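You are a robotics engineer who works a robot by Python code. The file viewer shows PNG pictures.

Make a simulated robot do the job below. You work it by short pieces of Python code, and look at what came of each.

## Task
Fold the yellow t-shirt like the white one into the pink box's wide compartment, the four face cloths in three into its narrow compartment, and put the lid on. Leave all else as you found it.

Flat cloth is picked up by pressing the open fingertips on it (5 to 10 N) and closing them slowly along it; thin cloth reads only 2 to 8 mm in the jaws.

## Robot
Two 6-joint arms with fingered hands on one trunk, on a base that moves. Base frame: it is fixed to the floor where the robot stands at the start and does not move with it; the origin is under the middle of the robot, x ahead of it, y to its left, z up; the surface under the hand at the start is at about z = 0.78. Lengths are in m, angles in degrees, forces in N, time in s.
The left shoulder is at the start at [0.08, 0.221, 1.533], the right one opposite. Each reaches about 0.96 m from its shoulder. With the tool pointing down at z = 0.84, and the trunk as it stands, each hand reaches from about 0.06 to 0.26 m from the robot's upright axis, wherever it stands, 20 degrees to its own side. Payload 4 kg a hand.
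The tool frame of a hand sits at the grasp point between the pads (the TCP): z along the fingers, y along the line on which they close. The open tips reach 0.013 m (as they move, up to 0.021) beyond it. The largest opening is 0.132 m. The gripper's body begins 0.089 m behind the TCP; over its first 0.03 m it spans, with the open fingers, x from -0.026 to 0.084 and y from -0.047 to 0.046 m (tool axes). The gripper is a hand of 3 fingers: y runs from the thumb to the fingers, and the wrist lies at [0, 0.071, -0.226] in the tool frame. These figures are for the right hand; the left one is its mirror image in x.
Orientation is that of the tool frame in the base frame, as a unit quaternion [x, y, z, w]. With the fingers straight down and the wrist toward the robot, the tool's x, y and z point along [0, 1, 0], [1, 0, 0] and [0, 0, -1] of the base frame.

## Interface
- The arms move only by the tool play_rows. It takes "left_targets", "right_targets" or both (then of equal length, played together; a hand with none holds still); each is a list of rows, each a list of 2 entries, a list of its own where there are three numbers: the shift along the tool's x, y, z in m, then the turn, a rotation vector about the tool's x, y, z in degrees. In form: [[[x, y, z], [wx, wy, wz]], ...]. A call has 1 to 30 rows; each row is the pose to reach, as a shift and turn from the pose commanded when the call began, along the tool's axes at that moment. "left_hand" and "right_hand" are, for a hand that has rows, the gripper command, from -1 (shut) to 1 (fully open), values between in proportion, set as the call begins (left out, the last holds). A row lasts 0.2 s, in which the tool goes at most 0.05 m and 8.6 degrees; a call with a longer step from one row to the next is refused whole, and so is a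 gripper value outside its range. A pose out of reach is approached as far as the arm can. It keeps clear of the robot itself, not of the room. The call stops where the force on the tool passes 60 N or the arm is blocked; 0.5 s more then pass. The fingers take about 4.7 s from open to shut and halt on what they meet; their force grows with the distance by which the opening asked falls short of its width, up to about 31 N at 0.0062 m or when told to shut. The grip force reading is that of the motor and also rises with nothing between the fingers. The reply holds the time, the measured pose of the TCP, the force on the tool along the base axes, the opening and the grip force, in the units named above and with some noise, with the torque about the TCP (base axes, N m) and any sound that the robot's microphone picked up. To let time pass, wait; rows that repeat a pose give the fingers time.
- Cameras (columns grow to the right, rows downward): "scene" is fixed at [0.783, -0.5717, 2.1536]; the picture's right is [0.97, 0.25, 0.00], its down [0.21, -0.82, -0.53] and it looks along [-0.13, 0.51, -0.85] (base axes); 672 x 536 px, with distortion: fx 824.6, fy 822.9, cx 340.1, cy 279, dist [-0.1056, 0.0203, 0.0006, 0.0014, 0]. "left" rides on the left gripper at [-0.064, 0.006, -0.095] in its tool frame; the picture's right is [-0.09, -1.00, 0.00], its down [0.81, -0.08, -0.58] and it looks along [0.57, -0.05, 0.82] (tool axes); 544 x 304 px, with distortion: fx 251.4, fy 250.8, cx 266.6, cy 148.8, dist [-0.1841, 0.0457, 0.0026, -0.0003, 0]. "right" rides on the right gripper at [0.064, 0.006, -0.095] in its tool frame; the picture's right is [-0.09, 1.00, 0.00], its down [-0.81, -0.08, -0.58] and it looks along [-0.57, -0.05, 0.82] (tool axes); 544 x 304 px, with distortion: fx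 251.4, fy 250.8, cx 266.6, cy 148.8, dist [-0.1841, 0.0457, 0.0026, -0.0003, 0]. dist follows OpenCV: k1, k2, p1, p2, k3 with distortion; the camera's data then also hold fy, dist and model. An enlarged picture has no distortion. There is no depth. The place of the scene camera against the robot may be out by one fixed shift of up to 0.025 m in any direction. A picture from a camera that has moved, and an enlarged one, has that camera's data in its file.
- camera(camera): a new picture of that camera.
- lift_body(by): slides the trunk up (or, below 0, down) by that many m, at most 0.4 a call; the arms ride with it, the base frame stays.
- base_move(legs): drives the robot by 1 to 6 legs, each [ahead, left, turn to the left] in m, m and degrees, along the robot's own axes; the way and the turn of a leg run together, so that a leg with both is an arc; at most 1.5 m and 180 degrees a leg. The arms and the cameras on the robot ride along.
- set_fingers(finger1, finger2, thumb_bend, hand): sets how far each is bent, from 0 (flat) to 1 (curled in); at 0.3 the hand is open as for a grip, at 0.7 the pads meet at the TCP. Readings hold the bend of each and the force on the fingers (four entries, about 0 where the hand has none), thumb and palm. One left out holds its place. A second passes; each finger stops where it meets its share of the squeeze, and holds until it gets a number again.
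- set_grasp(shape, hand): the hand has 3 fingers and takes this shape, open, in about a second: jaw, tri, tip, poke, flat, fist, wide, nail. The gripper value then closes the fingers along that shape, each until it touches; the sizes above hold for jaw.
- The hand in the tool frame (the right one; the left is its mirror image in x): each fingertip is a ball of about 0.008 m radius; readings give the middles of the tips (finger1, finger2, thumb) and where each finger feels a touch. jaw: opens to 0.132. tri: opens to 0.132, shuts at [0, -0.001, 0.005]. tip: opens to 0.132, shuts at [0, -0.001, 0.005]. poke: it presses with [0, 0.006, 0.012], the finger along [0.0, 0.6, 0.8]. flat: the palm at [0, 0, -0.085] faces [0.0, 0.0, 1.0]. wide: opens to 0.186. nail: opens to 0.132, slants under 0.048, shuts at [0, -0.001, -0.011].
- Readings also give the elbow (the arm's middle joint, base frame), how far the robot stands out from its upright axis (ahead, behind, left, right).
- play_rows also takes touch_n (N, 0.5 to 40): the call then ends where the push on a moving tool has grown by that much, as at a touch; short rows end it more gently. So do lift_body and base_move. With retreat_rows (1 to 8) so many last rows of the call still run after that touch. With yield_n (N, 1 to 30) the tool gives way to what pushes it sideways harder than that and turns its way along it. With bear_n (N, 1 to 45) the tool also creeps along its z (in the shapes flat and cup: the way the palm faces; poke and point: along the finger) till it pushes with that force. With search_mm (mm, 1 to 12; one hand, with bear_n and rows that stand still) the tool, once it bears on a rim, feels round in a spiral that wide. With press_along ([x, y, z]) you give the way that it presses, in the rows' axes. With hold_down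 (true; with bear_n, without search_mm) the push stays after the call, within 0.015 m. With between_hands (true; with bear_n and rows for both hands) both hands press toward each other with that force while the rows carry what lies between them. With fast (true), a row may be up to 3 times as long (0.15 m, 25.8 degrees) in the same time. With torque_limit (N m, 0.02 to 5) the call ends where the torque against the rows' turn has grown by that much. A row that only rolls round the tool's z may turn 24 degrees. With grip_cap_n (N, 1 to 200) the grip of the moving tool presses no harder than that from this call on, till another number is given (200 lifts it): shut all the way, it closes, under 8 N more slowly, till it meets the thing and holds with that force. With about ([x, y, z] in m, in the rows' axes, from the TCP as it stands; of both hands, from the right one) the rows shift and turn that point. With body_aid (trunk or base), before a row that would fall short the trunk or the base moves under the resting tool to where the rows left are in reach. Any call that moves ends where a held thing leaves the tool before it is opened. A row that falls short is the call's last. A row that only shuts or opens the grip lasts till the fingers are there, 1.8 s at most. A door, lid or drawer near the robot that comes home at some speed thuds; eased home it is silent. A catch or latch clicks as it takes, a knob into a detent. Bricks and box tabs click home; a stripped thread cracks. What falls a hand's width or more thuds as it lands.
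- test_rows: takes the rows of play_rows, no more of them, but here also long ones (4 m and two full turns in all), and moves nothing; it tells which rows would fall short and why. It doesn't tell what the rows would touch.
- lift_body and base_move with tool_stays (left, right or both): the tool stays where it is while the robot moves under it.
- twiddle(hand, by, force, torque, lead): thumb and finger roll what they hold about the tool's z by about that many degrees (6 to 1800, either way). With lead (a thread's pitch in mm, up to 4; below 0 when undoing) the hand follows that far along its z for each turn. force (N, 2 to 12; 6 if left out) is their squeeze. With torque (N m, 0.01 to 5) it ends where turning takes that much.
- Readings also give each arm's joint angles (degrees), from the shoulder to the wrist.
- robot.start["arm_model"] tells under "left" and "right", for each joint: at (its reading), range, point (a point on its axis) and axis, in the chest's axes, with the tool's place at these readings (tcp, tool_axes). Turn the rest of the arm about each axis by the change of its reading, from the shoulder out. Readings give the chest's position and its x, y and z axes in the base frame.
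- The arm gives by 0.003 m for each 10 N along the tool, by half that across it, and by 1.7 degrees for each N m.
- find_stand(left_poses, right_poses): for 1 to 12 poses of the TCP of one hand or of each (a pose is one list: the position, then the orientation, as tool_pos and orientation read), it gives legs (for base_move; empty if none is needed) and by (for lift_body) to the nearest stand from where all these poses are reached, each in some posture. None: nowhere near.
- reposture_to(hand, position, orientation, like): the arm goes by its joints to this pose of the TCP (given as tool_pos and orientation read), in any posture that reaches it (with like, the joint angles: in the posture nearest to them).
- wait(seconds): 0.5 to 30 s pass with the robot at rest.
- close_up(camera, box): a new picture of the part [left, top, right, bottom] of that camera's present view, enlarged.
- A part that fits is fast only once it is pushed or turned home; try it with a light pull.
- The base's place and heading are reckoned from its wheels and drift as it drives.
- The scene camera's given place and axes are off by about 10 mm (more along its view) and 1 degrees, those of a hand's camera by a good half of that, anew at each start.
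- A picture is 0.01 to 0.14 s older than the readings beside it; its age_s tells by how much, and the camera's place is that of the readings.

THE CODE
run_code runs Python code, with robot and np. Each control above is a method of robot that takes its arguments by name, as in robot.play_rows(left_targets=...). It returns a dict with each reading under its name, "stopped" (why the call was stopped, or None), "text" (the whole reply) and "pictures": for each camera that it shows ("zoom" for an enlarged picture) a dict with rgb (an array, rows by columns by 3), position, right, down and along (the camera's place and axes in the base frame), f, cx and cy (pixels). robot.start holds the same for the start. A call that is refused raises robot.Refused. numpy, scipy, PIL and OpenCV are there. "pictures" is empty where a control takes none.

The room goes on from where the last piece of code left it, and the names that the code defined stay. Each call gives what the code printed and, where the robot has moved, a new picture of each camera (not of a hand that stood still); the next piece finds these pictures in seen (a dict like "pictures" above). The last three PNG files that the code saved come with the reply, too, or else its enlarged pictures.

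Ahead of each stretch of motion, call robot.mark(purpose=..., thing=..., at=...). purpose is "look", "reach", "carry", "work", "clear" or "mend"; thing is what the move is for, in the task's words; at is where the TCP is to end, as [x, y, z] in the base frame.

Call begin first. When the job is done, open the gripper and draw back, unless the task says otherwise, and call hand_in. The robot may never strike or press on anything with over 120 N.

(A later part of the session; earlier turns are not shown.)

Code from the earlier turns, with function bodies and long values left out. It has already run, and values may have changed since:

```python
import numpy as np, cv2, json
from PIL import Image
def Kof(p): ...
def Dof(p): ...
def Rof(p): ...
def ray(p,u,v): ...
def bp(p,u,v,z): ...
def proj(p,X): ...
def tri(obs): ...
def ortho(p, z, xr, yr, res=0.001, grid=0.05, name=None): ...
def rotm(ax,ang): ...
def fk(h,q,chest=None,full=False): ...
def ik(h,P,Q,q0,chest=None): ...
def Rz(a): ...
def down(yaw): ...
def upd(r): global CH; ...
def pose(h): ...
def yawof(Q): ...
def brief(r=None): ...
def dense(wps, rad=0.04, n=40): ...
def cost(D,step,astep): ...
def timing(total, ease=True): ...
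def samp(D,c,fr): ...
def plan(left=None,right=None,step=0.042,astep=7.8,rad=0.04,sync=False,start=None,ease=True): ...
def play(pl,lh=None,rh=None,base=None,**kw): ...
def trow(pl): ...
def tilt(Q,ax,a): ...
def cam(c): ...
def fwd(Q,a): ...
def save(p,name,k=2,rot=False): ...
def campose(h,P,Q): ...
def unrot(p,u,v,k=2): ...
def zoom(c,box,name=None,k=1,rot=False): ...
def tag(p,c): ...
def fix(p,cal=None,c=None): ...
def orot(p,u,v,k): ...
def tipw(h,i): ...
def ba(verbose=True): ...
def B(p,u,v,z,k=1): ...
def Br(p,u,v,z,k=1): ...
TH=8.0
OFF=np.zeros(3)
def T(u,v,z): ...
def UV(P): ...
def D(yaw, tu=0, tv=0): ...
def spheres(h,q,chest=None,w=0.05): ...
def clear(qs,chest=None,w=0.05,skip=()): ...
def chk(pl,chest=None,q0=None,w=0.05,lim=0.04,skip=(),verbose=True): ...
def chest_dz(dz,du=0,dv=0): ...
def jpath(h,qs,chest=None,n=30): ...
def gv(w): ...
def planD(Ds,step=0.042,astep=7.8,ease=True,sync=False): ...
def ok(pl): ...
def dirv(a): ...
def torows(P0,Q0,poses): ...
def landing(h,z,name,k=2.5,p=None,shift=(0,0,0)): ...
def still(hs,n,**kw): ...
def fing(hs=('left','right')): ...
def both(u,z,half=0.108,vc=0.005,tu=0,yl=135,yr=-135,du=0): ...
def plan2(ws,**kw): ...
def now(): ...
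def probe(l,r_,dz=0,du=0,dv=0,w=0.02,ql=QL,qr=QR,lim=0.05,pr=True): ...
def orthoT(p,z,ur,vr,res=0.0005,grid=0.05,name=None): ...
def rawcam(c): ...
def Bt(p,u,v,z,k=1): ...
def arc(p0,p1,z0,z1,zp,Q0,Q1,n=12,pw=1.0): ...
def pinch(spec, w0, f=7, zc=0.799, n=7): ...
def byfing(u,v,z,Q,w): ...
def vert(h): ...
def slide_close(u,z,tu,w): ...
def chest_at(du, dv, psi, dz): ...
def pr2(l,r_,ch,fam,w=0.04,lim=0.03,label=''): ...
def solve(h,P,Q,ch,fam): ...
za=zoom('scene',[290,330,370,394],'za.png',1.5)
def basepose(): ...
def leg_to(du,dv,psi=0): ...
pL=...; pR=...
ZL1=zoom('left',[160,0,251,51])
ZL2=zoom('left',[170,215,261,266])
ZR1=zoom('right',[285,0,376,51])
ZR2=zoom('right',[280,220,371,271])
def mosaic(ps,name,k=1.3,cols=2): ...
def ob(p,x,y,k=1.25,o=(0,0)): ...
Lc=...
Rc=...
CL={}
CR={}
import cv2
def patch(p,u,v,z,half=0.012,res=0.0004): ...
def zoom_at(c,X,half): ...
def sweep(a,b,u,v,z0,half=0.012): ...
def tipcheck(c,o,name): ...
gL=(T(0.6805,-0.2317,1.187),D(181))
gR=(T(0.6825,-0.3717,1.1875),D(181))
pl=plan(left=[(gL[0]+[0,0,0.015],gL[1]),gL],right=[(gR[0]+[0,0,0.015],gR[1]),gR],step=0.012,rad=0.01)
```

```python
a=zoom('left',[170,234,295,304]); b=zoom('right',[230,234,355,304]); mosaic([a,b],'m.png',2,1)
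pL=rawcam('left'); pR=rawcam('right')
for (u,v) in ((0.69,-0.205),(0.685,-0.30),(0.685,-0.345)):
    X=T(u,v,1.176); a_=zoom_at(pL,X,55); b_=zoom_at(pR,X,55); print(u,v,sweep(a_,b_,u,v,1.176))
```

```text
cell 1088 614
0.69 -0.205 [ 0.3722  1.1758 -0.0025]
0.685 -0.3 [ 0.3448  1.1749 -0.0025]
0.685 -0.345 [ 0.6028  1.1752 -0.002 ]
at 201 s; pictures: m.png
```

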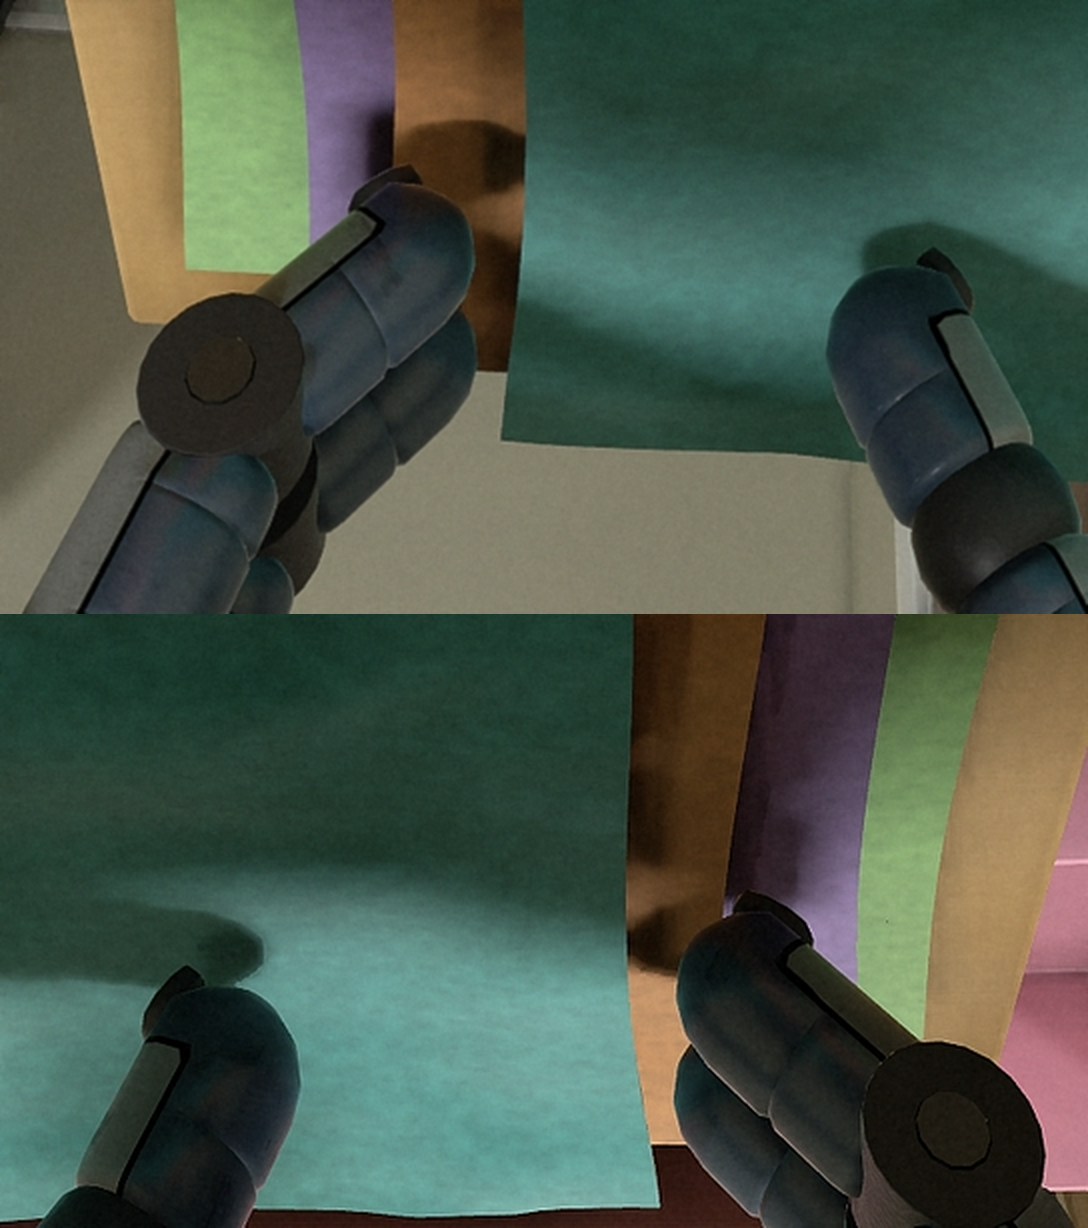

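```python
gL=(T(0.6815,-0.2317,1.1852),D(181)); gR=(T(0.6835,-0.3717,1.1848),D(181))
pl={'left':[gL],'right':[gR]}
r=play(pl); brief(r); fing(); print({k:r.get(k) for k in('left_touch','right_touch')})
for h in('left','right'): print(h,[UV(tipw(h,i)).round(4).tolist() for i in range(3)])
a=zoom('left',[170,234,295,304]); b=zoom('right',[230,234,355,304]); mosaic([a,b],'m.png',2,1)
```

```text
t 201.4 stopped None
  left [0.7079, -0.1342, 1.185] yaw -170.9 z [ 0.  0. -1.] F [-0.3, 0.1, -0.2] w 0.0399 gf 0.0 q [-17.2, 35.7, 0.0, 88.6, -12.0, -85.5, -164.6]
  right [0.7289, -0.2731, 1.1854] yaw -171.1 z [ 0.  0. -1.] F [0.7, 0.4, 0.1] w 0.041 gf 0.1 q [-14.5, 35.1, 0.0, 89.7, -8.6, -85.3, -169.2]
   left tips [[-0.012, 0.0278, 0.0053], [0.0127, 0.0275, 0.0051], [-0.0001, -0.0284, 0.0042]] ff [0.0, 0.1, 0.0, 0.1, 0.1, 0.0]
   right tips [[0.0122, 0.0276, 0.0048], [-0.012, 0.0286, 0.0044], [0.0004, -0.0291, 0.004]] ff [0.0, 0.0, 0.0, 0.0, 0.1, 0.0]
{'left_touch': None, 'right_touch': None}
left [[0.6543, -0.2199, 1.1796], [0.6551, -0.2446, 1.1798], [0.7107, -0.2308, 1.1809]]
right [[0.6564, -0.3845, 1.1805], [0.655, -0.3603, 1.1809], [0.7129, -0.3718, 1.1815]]
cell 1088 614
at 201 s; pictures: scene, m.png
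```

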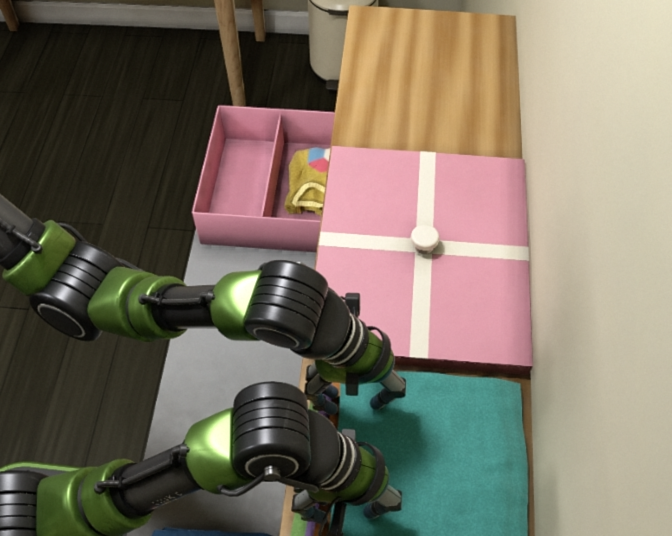

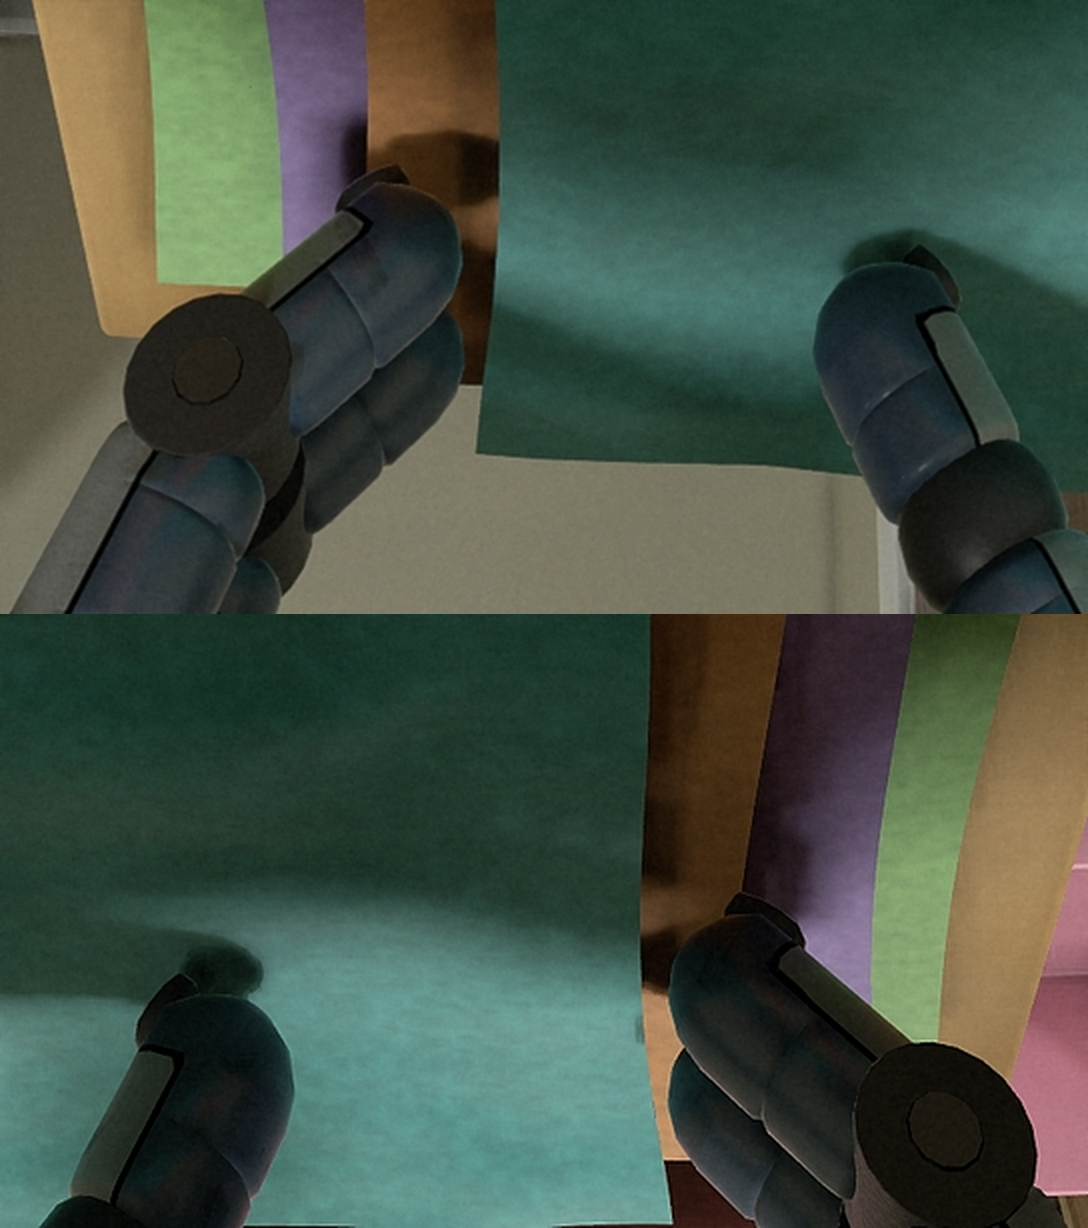

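```python
def onv(p,x,y,v,k=1):
    q=fix(p); d=Rz(-TH)@ray(q,(x+.5)/k-.5,(y+.5)/k-.5); o=UV(q['position']); return o+d*(v-o[1])/d[1]
print('L nail',onv(b,183,973-614,-0.2308-0.004,2).round(4),'L ball',onv(b,230,996-614,-0.2308,2).round(4),'Lf nail',onv(b,742,893-614,-0.2446-0.004,2).round(4))
print('R nail',onv(a,918,246,-0.3718+0.004,2).round(4),'R ball',onv(a,880,264,-0.3718,2).round(4),'Rf nail',onv(a,398,166,-0.3603+0.004,2).round(4))
pL=rawcam('left'); pR=rawcam('right')
for (u,v) in ((0.675,-0.235),(0.69,-0.235),(0.73,-0.22),(0.675,-0.30),(0.675,-0.365),(0.69,-0.365)):
    X=T(u,v,1.174); a_=zoom_at(pL,X,45); b_=zoom_at(pR,X,45); print(u,v,sweep(a_,b_,u,v,1.174,0.007))
a1=zoom('left',[250,100,350,156]); b1=zoom('right',[170,115,270,171]); a2=zoom('left',[165,85,265,141]); b2=zoom('right',[280,90,380,146]); mosaic([a1,b1,a2,b2],'m.png',1.25)
```

```text
L nail [ 0.7125 -0.2348  1.1719] L ball [ 0.7077 -0.2308  1.1725] Lf nail [ 0.6525 -0.2486  1.1723]
R nail [ 0.7167 -0.3678  1.1733] R ball [ 0.7127 -0.3718  1.1735] Rf nail [ 0.6562 -0.3563  1.1736]
0.675 -0.235 [ 0.9623  1.1738 -0.002 ]
0.69 -0.235 [ 0.8527  1.1723 -0.002 ]
0.73 -0.22 [ 0.786   1.1723 -0.0015]
0.675 -0.3 [ 0.5709  1.175  -0.0025]
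0.675 -0.365 [ 0.872   1.1738 -0.002 ]
0.69 -0.365 [ 0.8027  1.1732 -0.0025]
cell 680 383
at 201 s; pictures: m.png
```

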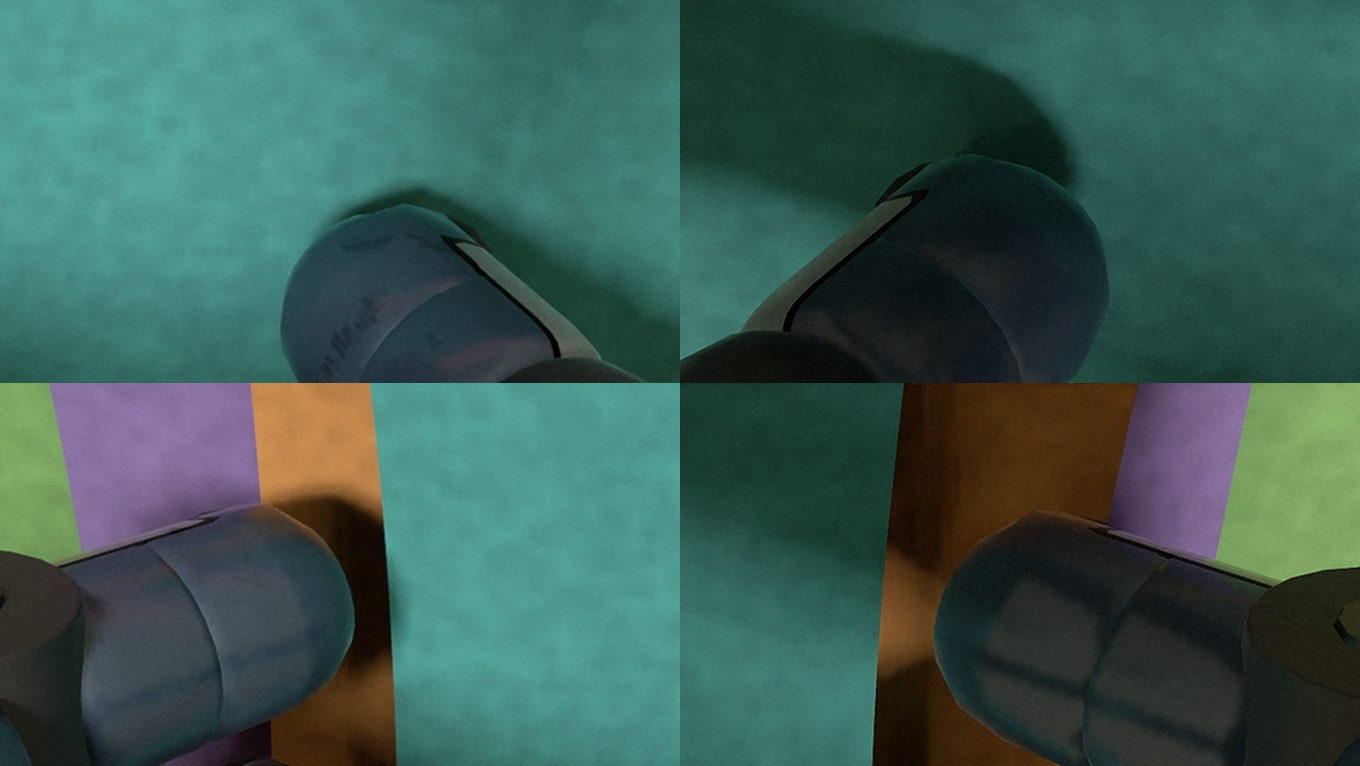

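```python
def slide_close(gs,w0,w1,zs=None,extra=2,**kw):
    m=max(2,int(round((w0-w1)/0.028/0.2))); pl={}
    for h,(P,Q) in gs.items():
        pl[h]=[(P-Q[:,1]*(w0-w1)/2*min(1,(i+1)/m),Q) for i in range(m+extra)]
    c=-1 if w1<=0 else gv(w1)
    return play(pl,lh=c if 'left' in gs else None,rh=c if 'right' in gs else None,**kw),pl
gL=(T(0.6815,-0.2317,1.1825),D(181)); gR=(T(0.6835,-0.3717,1.1815),D(181))
robot.mark(purpose='reach',thing='face cloth',at=list((gL[0]+gR[0])/2))
r=play({'left':[gL],'right':[gR]}); fing()
r,pl=slide_close({'left':gL,'right':gR},0.04,0.022); brief(r); fing()
for h in('left','right'): print(h,[UV(tipw(h,i)).round(4).tolist() for i in range(3)])
a=zoom('left',[170,234,295,304]); b=zoom('right',[230,234,355,304]); mosaic([a,b],'m.png',2,1)
```

```text
left tips [[-0.012, 0.0278, 0.0053], [0.0127, 0.0275, 0.0051], [-0.0001, -0.0284, 0.0042]] ff [0.0, 0.0, 0.1, 0.1, 0.0, 0.1]
   right tips [[0.0122, 0.0276, 0.0048], [-0.012, 0.0286, 0.0044], [0.0004, -0.0291, 0.004]] ff [0.0, 0.1, 0.1, 0.1, 0.1, 0.0]
t 203.8 stopped None
  left [0.7154, -0.1334, 1.1825] yaw -171.2 z [ 0.  0. -1.] F [-0.4, 0.0, 0.8] w 0.0078 gf 0.0 q [-17.0, 36.6, 0.0, 86.5, -11.6, -84.3, -164.8]
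  right [0.7373, -0.2719, 1.1816] yaw -171.1 z [-0.01 -0.   -1.  ] F [0.2, 1.1, -0.1] w 0.01 gf 3.1 q [-14.2, 36.3, 0.0, 86.9, -8.3, -84.2, -169.2]
   left tips [[-0.0123, 0.008, 0.0041], [0.0117, 0.0075, 0.0034], [-0.0005, -0.0076, 0.0016]] ff [0.0, 0.1, 0.0, 0.1, 0.0, 0.0]
   right tips [[0.0122, 0.0079, 0.0035], [-0.0122, 0.007, 0.0029], [0.0004, -0.008, 0.0008]] ff [0.1, 0.0, 0.0, 0.1, 0.1, 0.0]
left [[0.6817, -0.2195, 1.1784], [0.6825, -0.2435, 1.1791], [0.6975, -0.2311, 1.1809]]
right [[0.6846, -0.3842, 1.1782], [0.6851, -0.3598, 1.1787], [0.7003, -0.3721, 1.1807]]
cell 1088 614
at 204 s; pictures: scene, right, left, m.png
```

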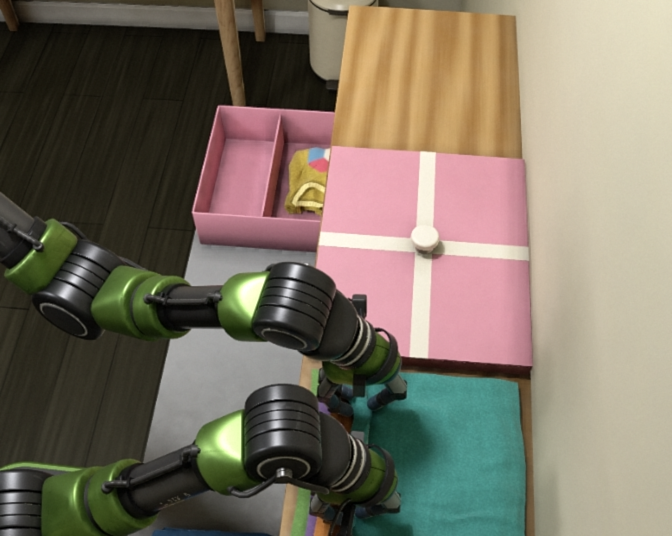

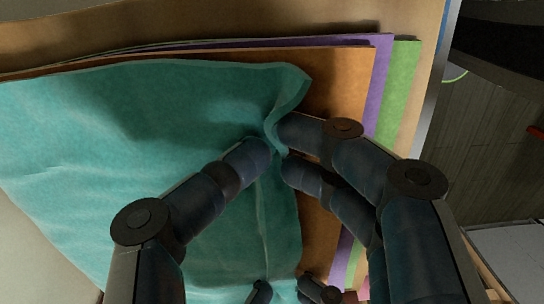

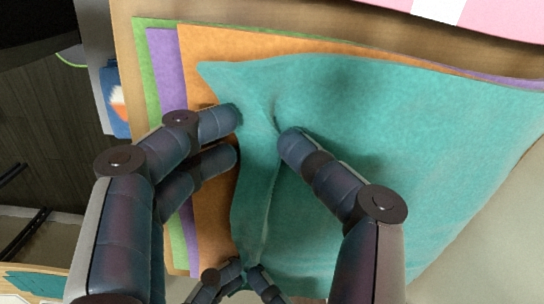

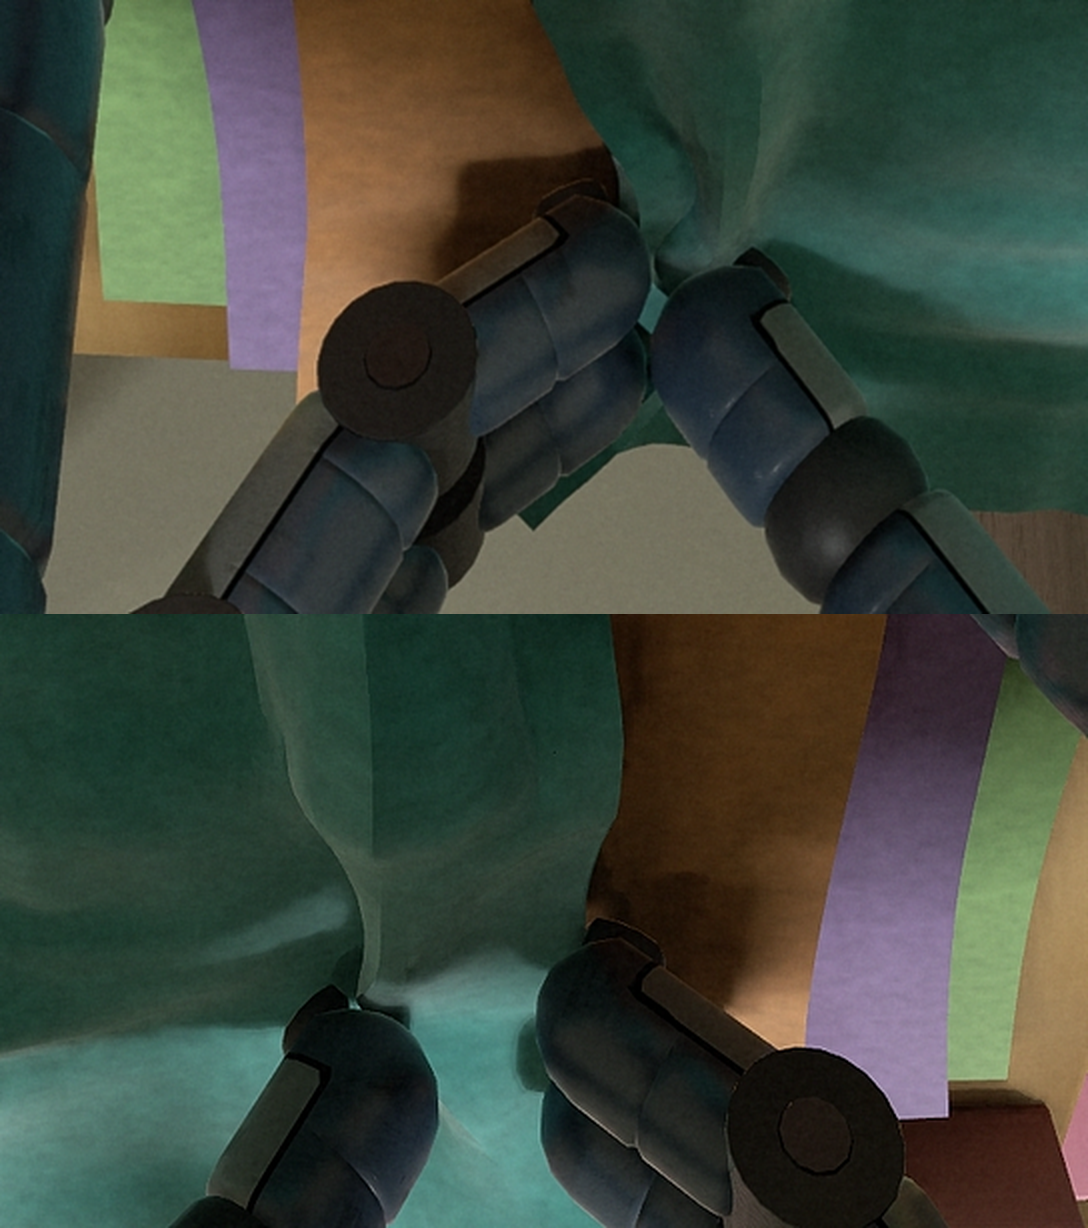

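```python
r=still(['left','right'],3,left_hand=-1,right_hand=-1); brief(r); fing()
a=zoom('left',[170,234,295,304]); b=zoom('right',[230,234,355,304]); a1=zoom('left',[190,80,340,165]); b1=zoom('right',[200,90,350,175]); mosaic([a,b,a1,b1],'m.png',1.25)
```

```text
t 206.7 stopped None
  left [0.7159, -0.1339, 1.1828] yaw -171.2 z [ 0. -0. -1.] F [-0.2, -0.8, 0.7] w 0.0 gf 30.8 q [-17.0, 36.7, 0.0, 86.4, -11.6, -84.2, -164.8]
  right [0.7373, -0.272, 1.1816] yaw -171.1 z [-0.01 -0.   -1.  ] F [0.0, 1.1, 0.2] w 0.0044 gf 31.2 q [-14.2, 36.3, 0.0, 86.9, -8.3, -84.3, -169.2]
   left tips [[-0.012, 0.0036, 0.0064], [0.0122, 0.0044, 0.0055], [-0.0004, -0.0076, 0.0048]] ff [0.1, 0.1, 0.1, 0.1, 0.1, 0.1]
   right tips [[0.012, 0.0028, 0.002], [-0.0117, 0.0008, 0.002], [0.0, -0.0019, -0.0004]] ff [0.0, 0.0, 0.1, 0.0, 0.0, 0.1]
cell 680 383
at 207 s; pictures: scene, right, left, m.png
```

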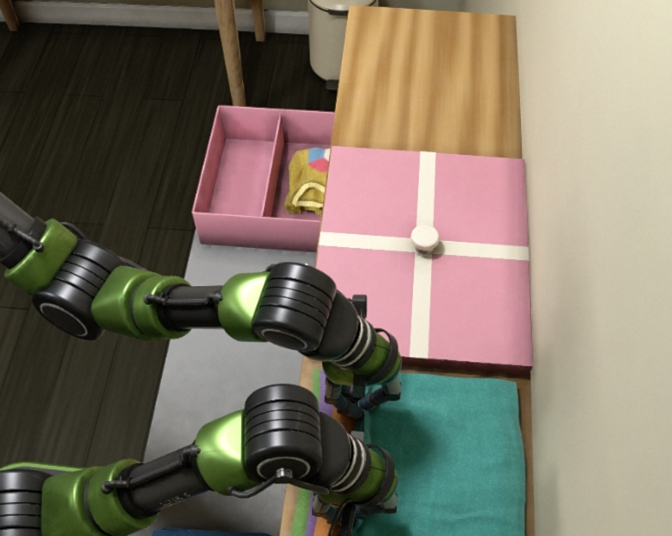

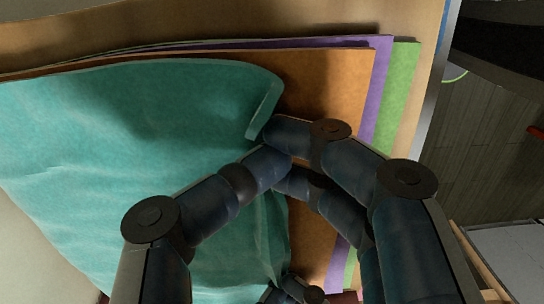

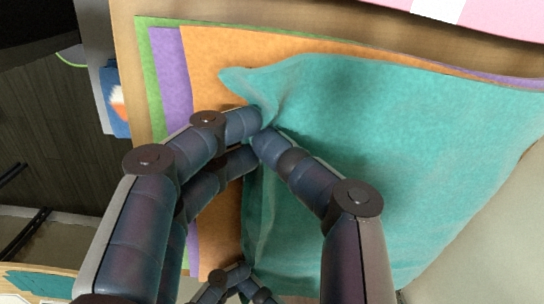

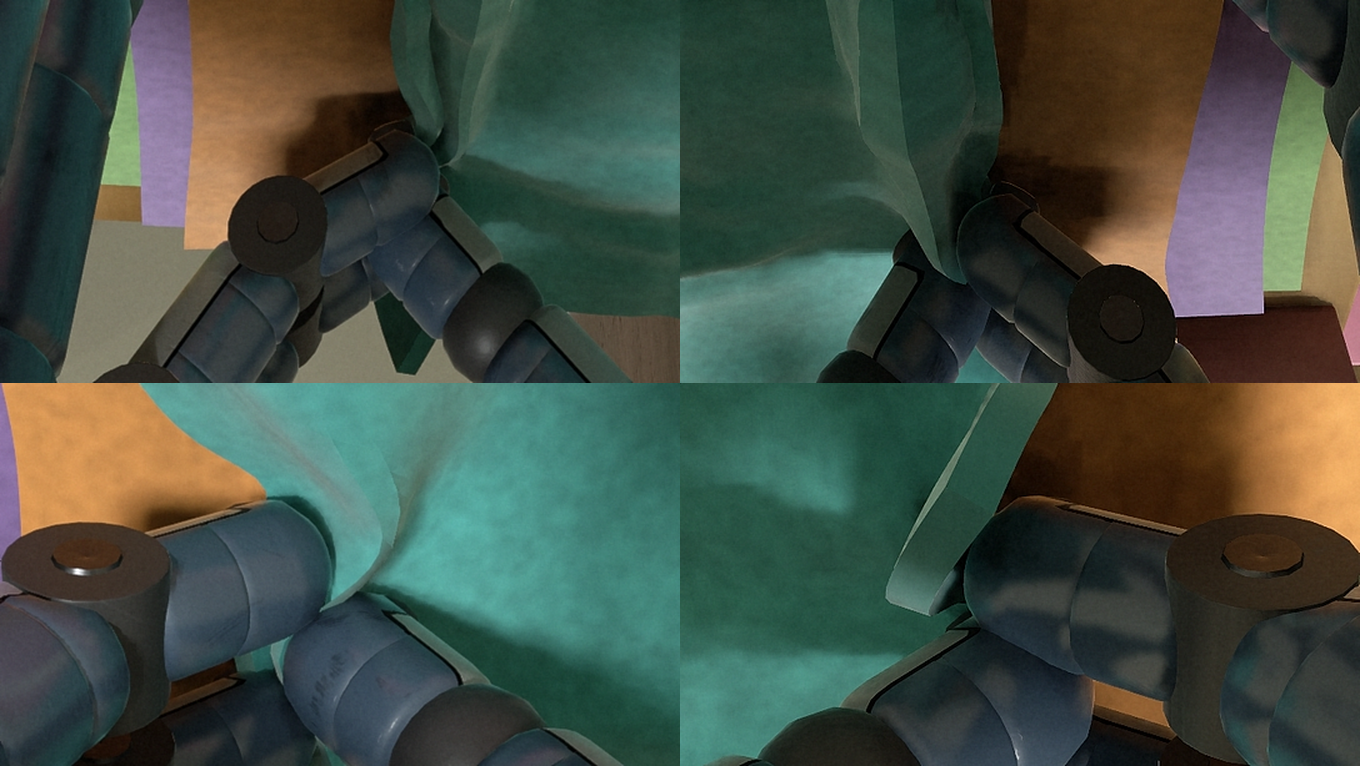

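```python
robot.mark(purpose='carry',thing='face cloth',at=list(T(0.45,-0.3,1.22)))
gL=(T(0.686,-0.2317,1.215),D(181)); gR=(T(0.688,-0.3717,1.215),D(181))
pl=plan(left=[gL],right=[gR],step=0.012)
r=play(pl); brief(r); fing()
a=zoom('left',[150,214,310,304]); b=zoom('right',[210,214,370,304]); a1=zoom('left',[150,20,390,155]); b1=zoom('right',[160,20,400,155]); mosaic([a,b,a1,b1],'m.png',1.25)
```

```text
t 208.1 stopped None
  left [0.7122, -0.1337, 1.2141] yaw -171.2 z [-0.01  0.01 -1.  ] F [-0.3, -0.5, -0.5] w 0.0 gf 30.9 q [-17.2, 38.9, 0.0, 88.3, -11.8, -89.0, -165.8]
  right [0.7329, -0.2719, 1.2146] yaw -170.6 z [ 0. -0. -1.] F [0.7, 0.7, -0.3] w 0.0019 gf 31.3 q [-14.4, 38.0, 0.0, 90.2, -8.1, -88.6, -170.1]
   left tips [[-0.012, 0.0036, 0.0064], [0.0122, 0.0044, 0.0055], [-0.0004, -0.0076, 0.0048]] ff [0.0, 0.0, 0.0, 0.1, 0.1, 0.1]
   right tips [[0.0116, 0.0027, 0.0034], [-0.0118, 0.0003, 0.0009], [-0.0001, -0.0013, -0.002]] ff [0.0, 0.0, 0.0, 0.0, 0.0, 0.0]
cell 680 383
at 208 s; pictures: scene, right, left, m.png
```

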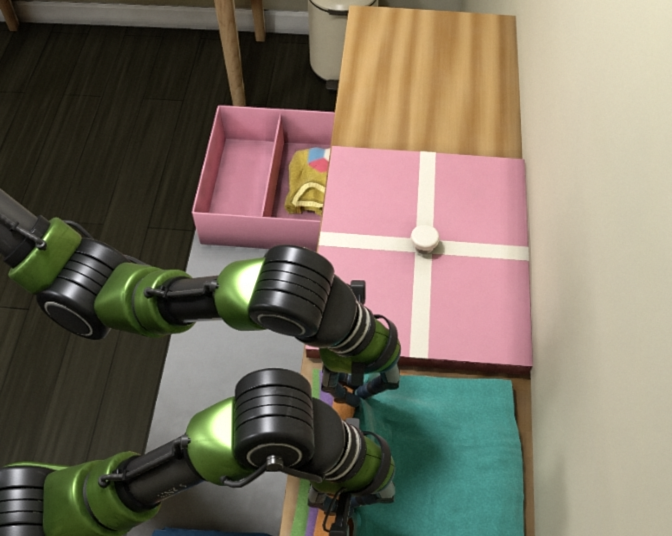

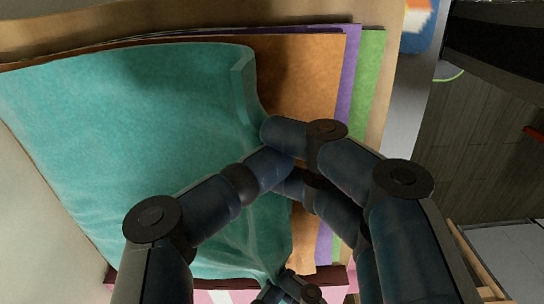

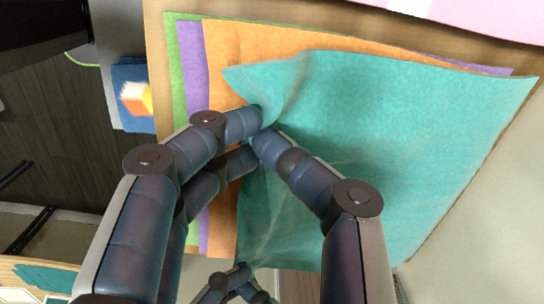

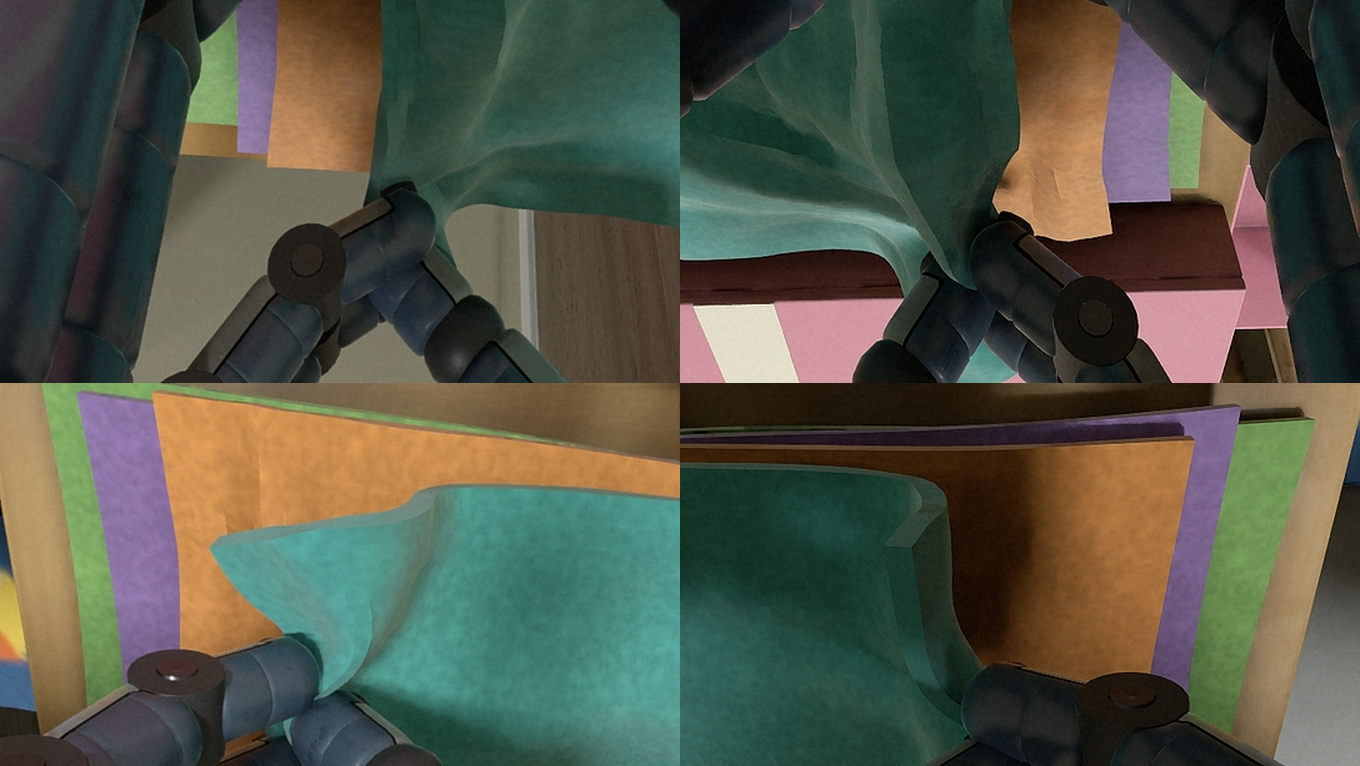

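```python
def two(u,z,vc,half=0.07,tu=0,yaw=180,du=0):
    Q=D(yaw,tu); return (T(u+du,vc+half,z),Q),(T(u-du,vc-half,z),Q)
def path2(wps,vc,half=0.07,yaw=180,**kw):
    Ls=[];Rs=[]
    for w in wps:
        l,r_=two(w[0],w[1],vc,half,w[2] if len(w)>2 else 0,yaw); Ls.append(l); Rs.append(r_)
    return plan(left=Ls,right=Rs,sync=True,**kw)
pl=path2([(0.665,1.265,5)],-0.3017,step=0.02)
q=chk(pl,w=0.01)
if ok(pl):
    r=play(pl); brief(r); fing()
a=zoom('left',[120,169,360,304]); b=zoom('right',[180,169,420,304]); a1=zoom('left',[150,0,390,135]); b1=zoom('right',[160,0,400,135]); mosaic([a,b,a1,b1],'m.png',1.25)
```

```text
left rows 4 err 0.0000@2 dq 4 end [ -18.   38.   99.  -13.  -93. -167.] min [ -18.   38.   90.  -13.  -93. -167.] max [ -17.   39.   99.  -12.  -90. -166.]
right rows 4 err 0.0000@2 dq 4 end [ -16.   37.  101.  -11.  -94. -170.] min [ -16.   37.   92.  -11.  -94. -170.] max [ -15.   38.  101.   -8.  -89. -170.]
  close: {'l:stack': (0.038, 'tip', 0), 'r:stack': (0.038, 'tip', 0), 'arms': (0.029, 'wrist-wrist', 0)}
t 209.7 stopped None
  left [0.6897, -0.137, 1.2649] yaw -171.7 z [ 0.09  0.01 -1.  ] F [0.1, 0.1, -0.1] w 0.0 gf 30.8 q [-18.3, 37.5, 0.0, 100.0, -13.2, -93.6, -167.0]
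  right [0.7098, -0.2753, 1.2654] yaw -172.2 z [ 0.08  0.01 -1.  ] F [1.0, 0.8, -1.1] w 0.001 gf 30.8 q [-15.7, 37.0, 0.0, 101.1, -10.9, -93.9, -169.6]
   left tips [[-0.012, 0.0036, 0.0064], [0.0122, 0.0044, 0.0055], [-0.0004, -0.0076, 0.0048]] ff [0.0, 0.0, 0.0, 0.1, 0.1, 0.0]
   right tips [[0.0116, 0.0027, 0.0034], [-0.0114, 0.0008, 0.0025], [-0.0002, -0.0001, -0.0021]] ff [0.0, 0.0, 0.0, 0.1, 0.0, 0.0]
cell 680 383
at 210 s; pictures: scene, right, left, m.png
```

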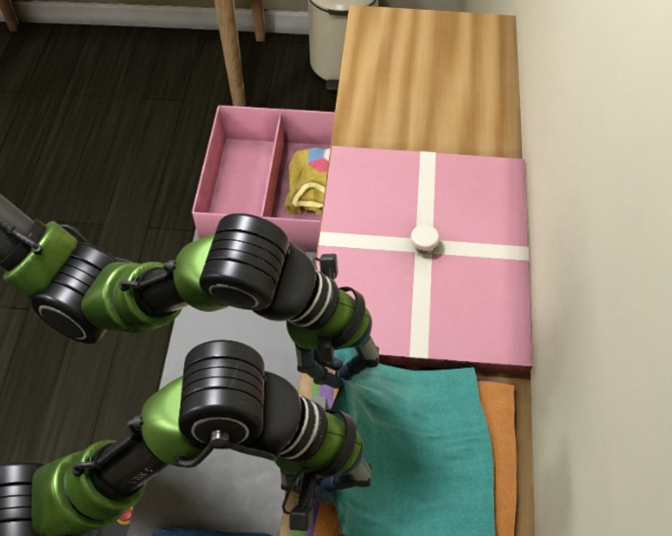

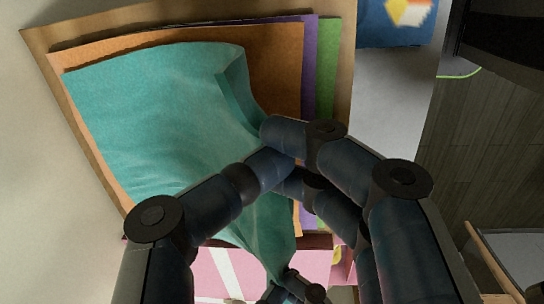

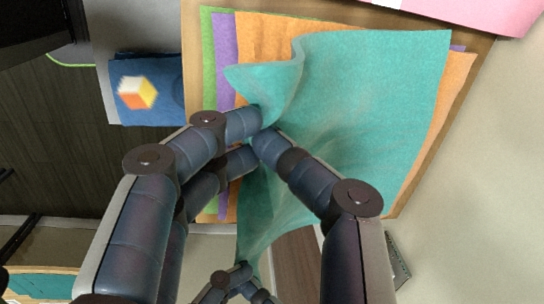

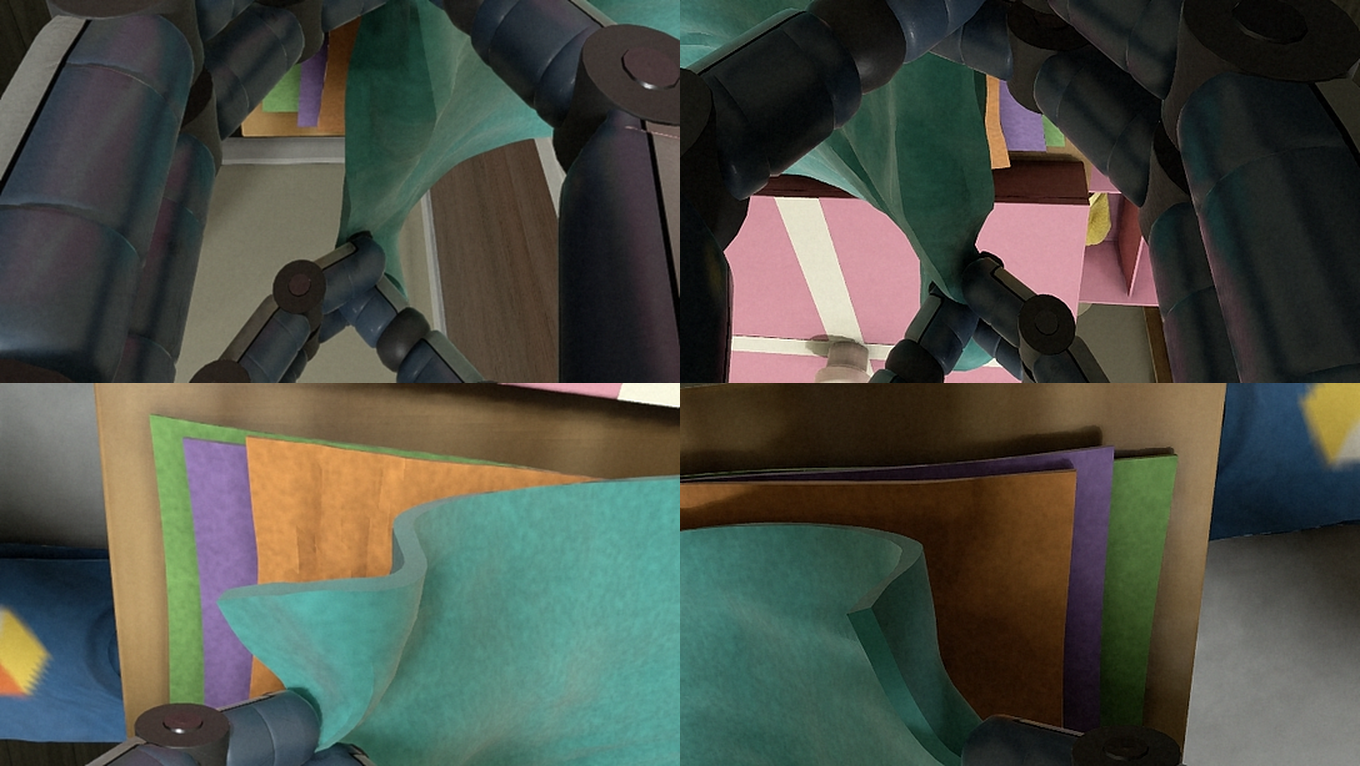

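```python
pl=path2([(0.60,1.325,14),(0.52,1.315,18),(0.45,1.24,12),(0.42,1.15,0)],-0.3017,step=0.026,rad=0.05)
q=chk(pl,w=0.01)
if ok(pl):
    r=play(pl); brief(r); fing()
    pL=rawcam('left'); pR=rawcam('right'); mosaic([pL,pR],'m.png',1.25)
```

```text
left rows 16 err 0.0000@4 dq 6 end [ -31.    2.  134.  -20.  -99. -158.] min [ -33.    2.  102.  -26. -103. -170.] max [ -19.   37.  140.  -14.  -94. -158.]
right rows 16 err 0.0000@5 dq 6 end [ -27.   -0.  136.  -17.  -98. -162.] min [ -28.   -0.  104.  -22. -103. -172.] max [ -16.   36.  142.  -11.  -95. -162.]
  close: {'arms': (0.03, 'wrist-wrist', 1)}
t 213.4 stopped None
  left [0.4477, -0.1702, 1.1497] yaw -172.1 z [-0.  0. -1.] F [0.0, -0.8, -0.1] w 0.0 gf 30.9 q [-31.3, 1.6, 0.0, 133.6, -20.0, -99.2, -158.1]
  right [0.4684, -0.3097, 1.1492] yaw -172.3 z [ 0.01 -0.   -1.  ] F [0.7, -0.1, -1.2] w 0.001 gf 30.9 q [-27.0, -0.3, 0.0, 135.6, -17.5, -97.8, -161.5]
   left tips [[-0.012, 0.0036, 0.0064], [0.0122, 0.0044, 0.0055], [-0.0004, -0.0076, 0.0048]] ff [0.0, 0.0, 0.0, 0.0, 0.0, 0.1]
   right tips [[0.0116, 0.0027, 0.0034], [-0.0114, 0.0008, 0.0025], [-0.0002, -0.0001, -0.0021]] ff [0.0, 0.0, 0.1, 0.0, 0.0, 0.0]
cell 680 380
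at 214 s; pictures: scene, right, left, m.png
```

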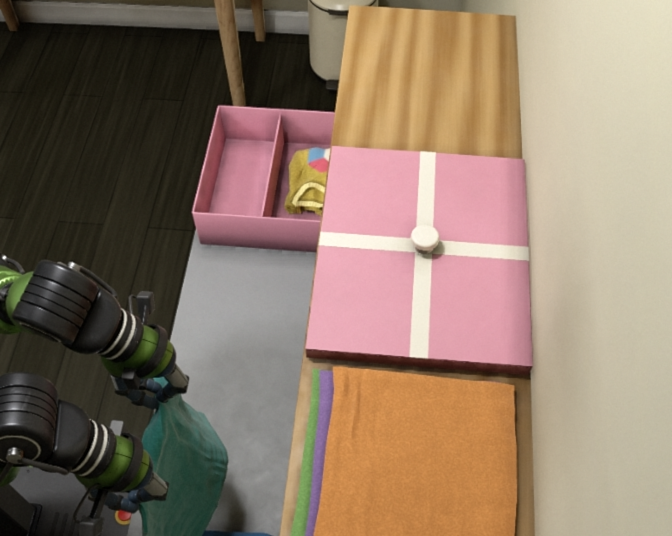

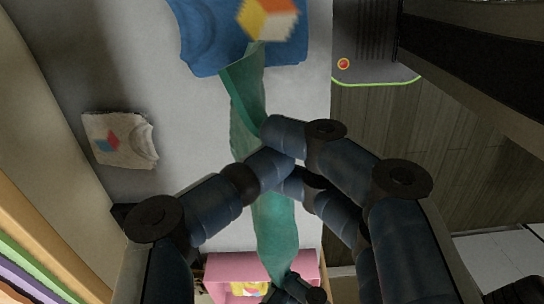

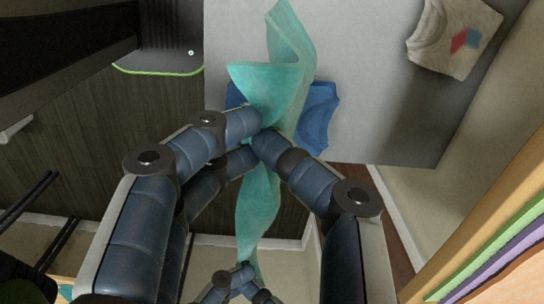

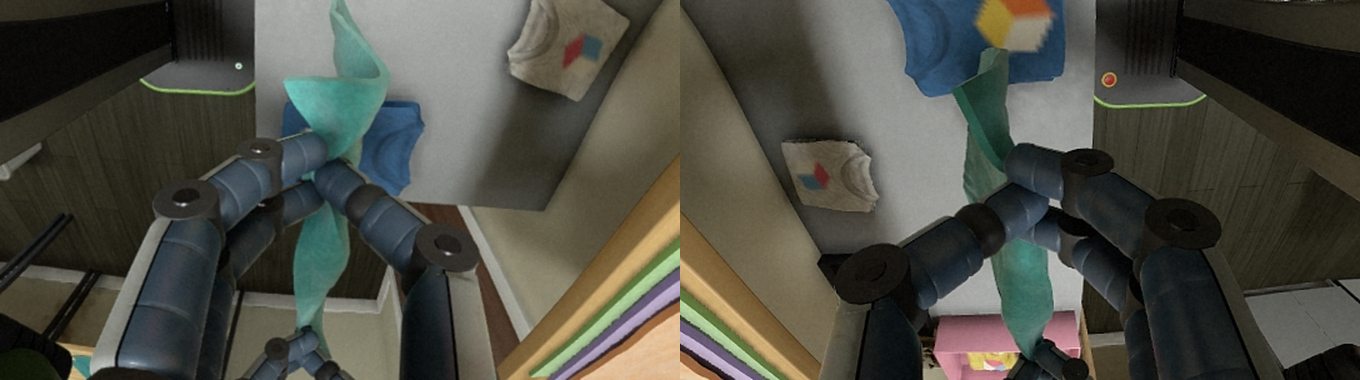

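```python
lg=leg_to(-0.005,0.43); print(lg)
robot.mark(purpose='carry',thing='face cloth',at=list(T(0.42,0.419,1.15)))
r=upd(robot.base_move(legs=[lg])); brief(r); print(r['robot x, y, heading'],UV(basepose()[0]).round(4))
print([UV(pose(h)[0]).round(4) for h in('left','right')])
pL=rawcam('left'); pR=rawcam('right'); mosaic([pL,pR],'m.png',2,1)
zs=zoom('scene',[150,0,370,250],'z.png',1.5)
```

```text
[-0.0053, 0.7125, 0.4]
t 218.1 stopped None
  left [0.3484, 0.5308, 1.1502] yaw -172.0 z [-0.  0. -1.] F [-0.3, -1.3, -0.7] w 0.0 gf 30.9 q [-31.3, 1.8, 0.0, 133.6, -20.0, -99.2, -158.2]
  right [0.3688, 0.3911, 1.1492] yaw -172.1 z [ 0.01 -0.   -1.  ] F [0.0, 1.6, -0.6] w 0.001 gf 30.8 q [-27.0, -0.3, 0.0, 135.7, -17.4, -97.7, -161.5]
[-0.0625, 0.4191, 7.6] [-0.0036  0.4237  0.    ]
[array([0.4189, 0.4771, 1.1502]), array([0.4196, 0.336 , 1.1492])]
cell 1088 608
at 219 s; pictures: scene, right, left, m.png, z.png
```

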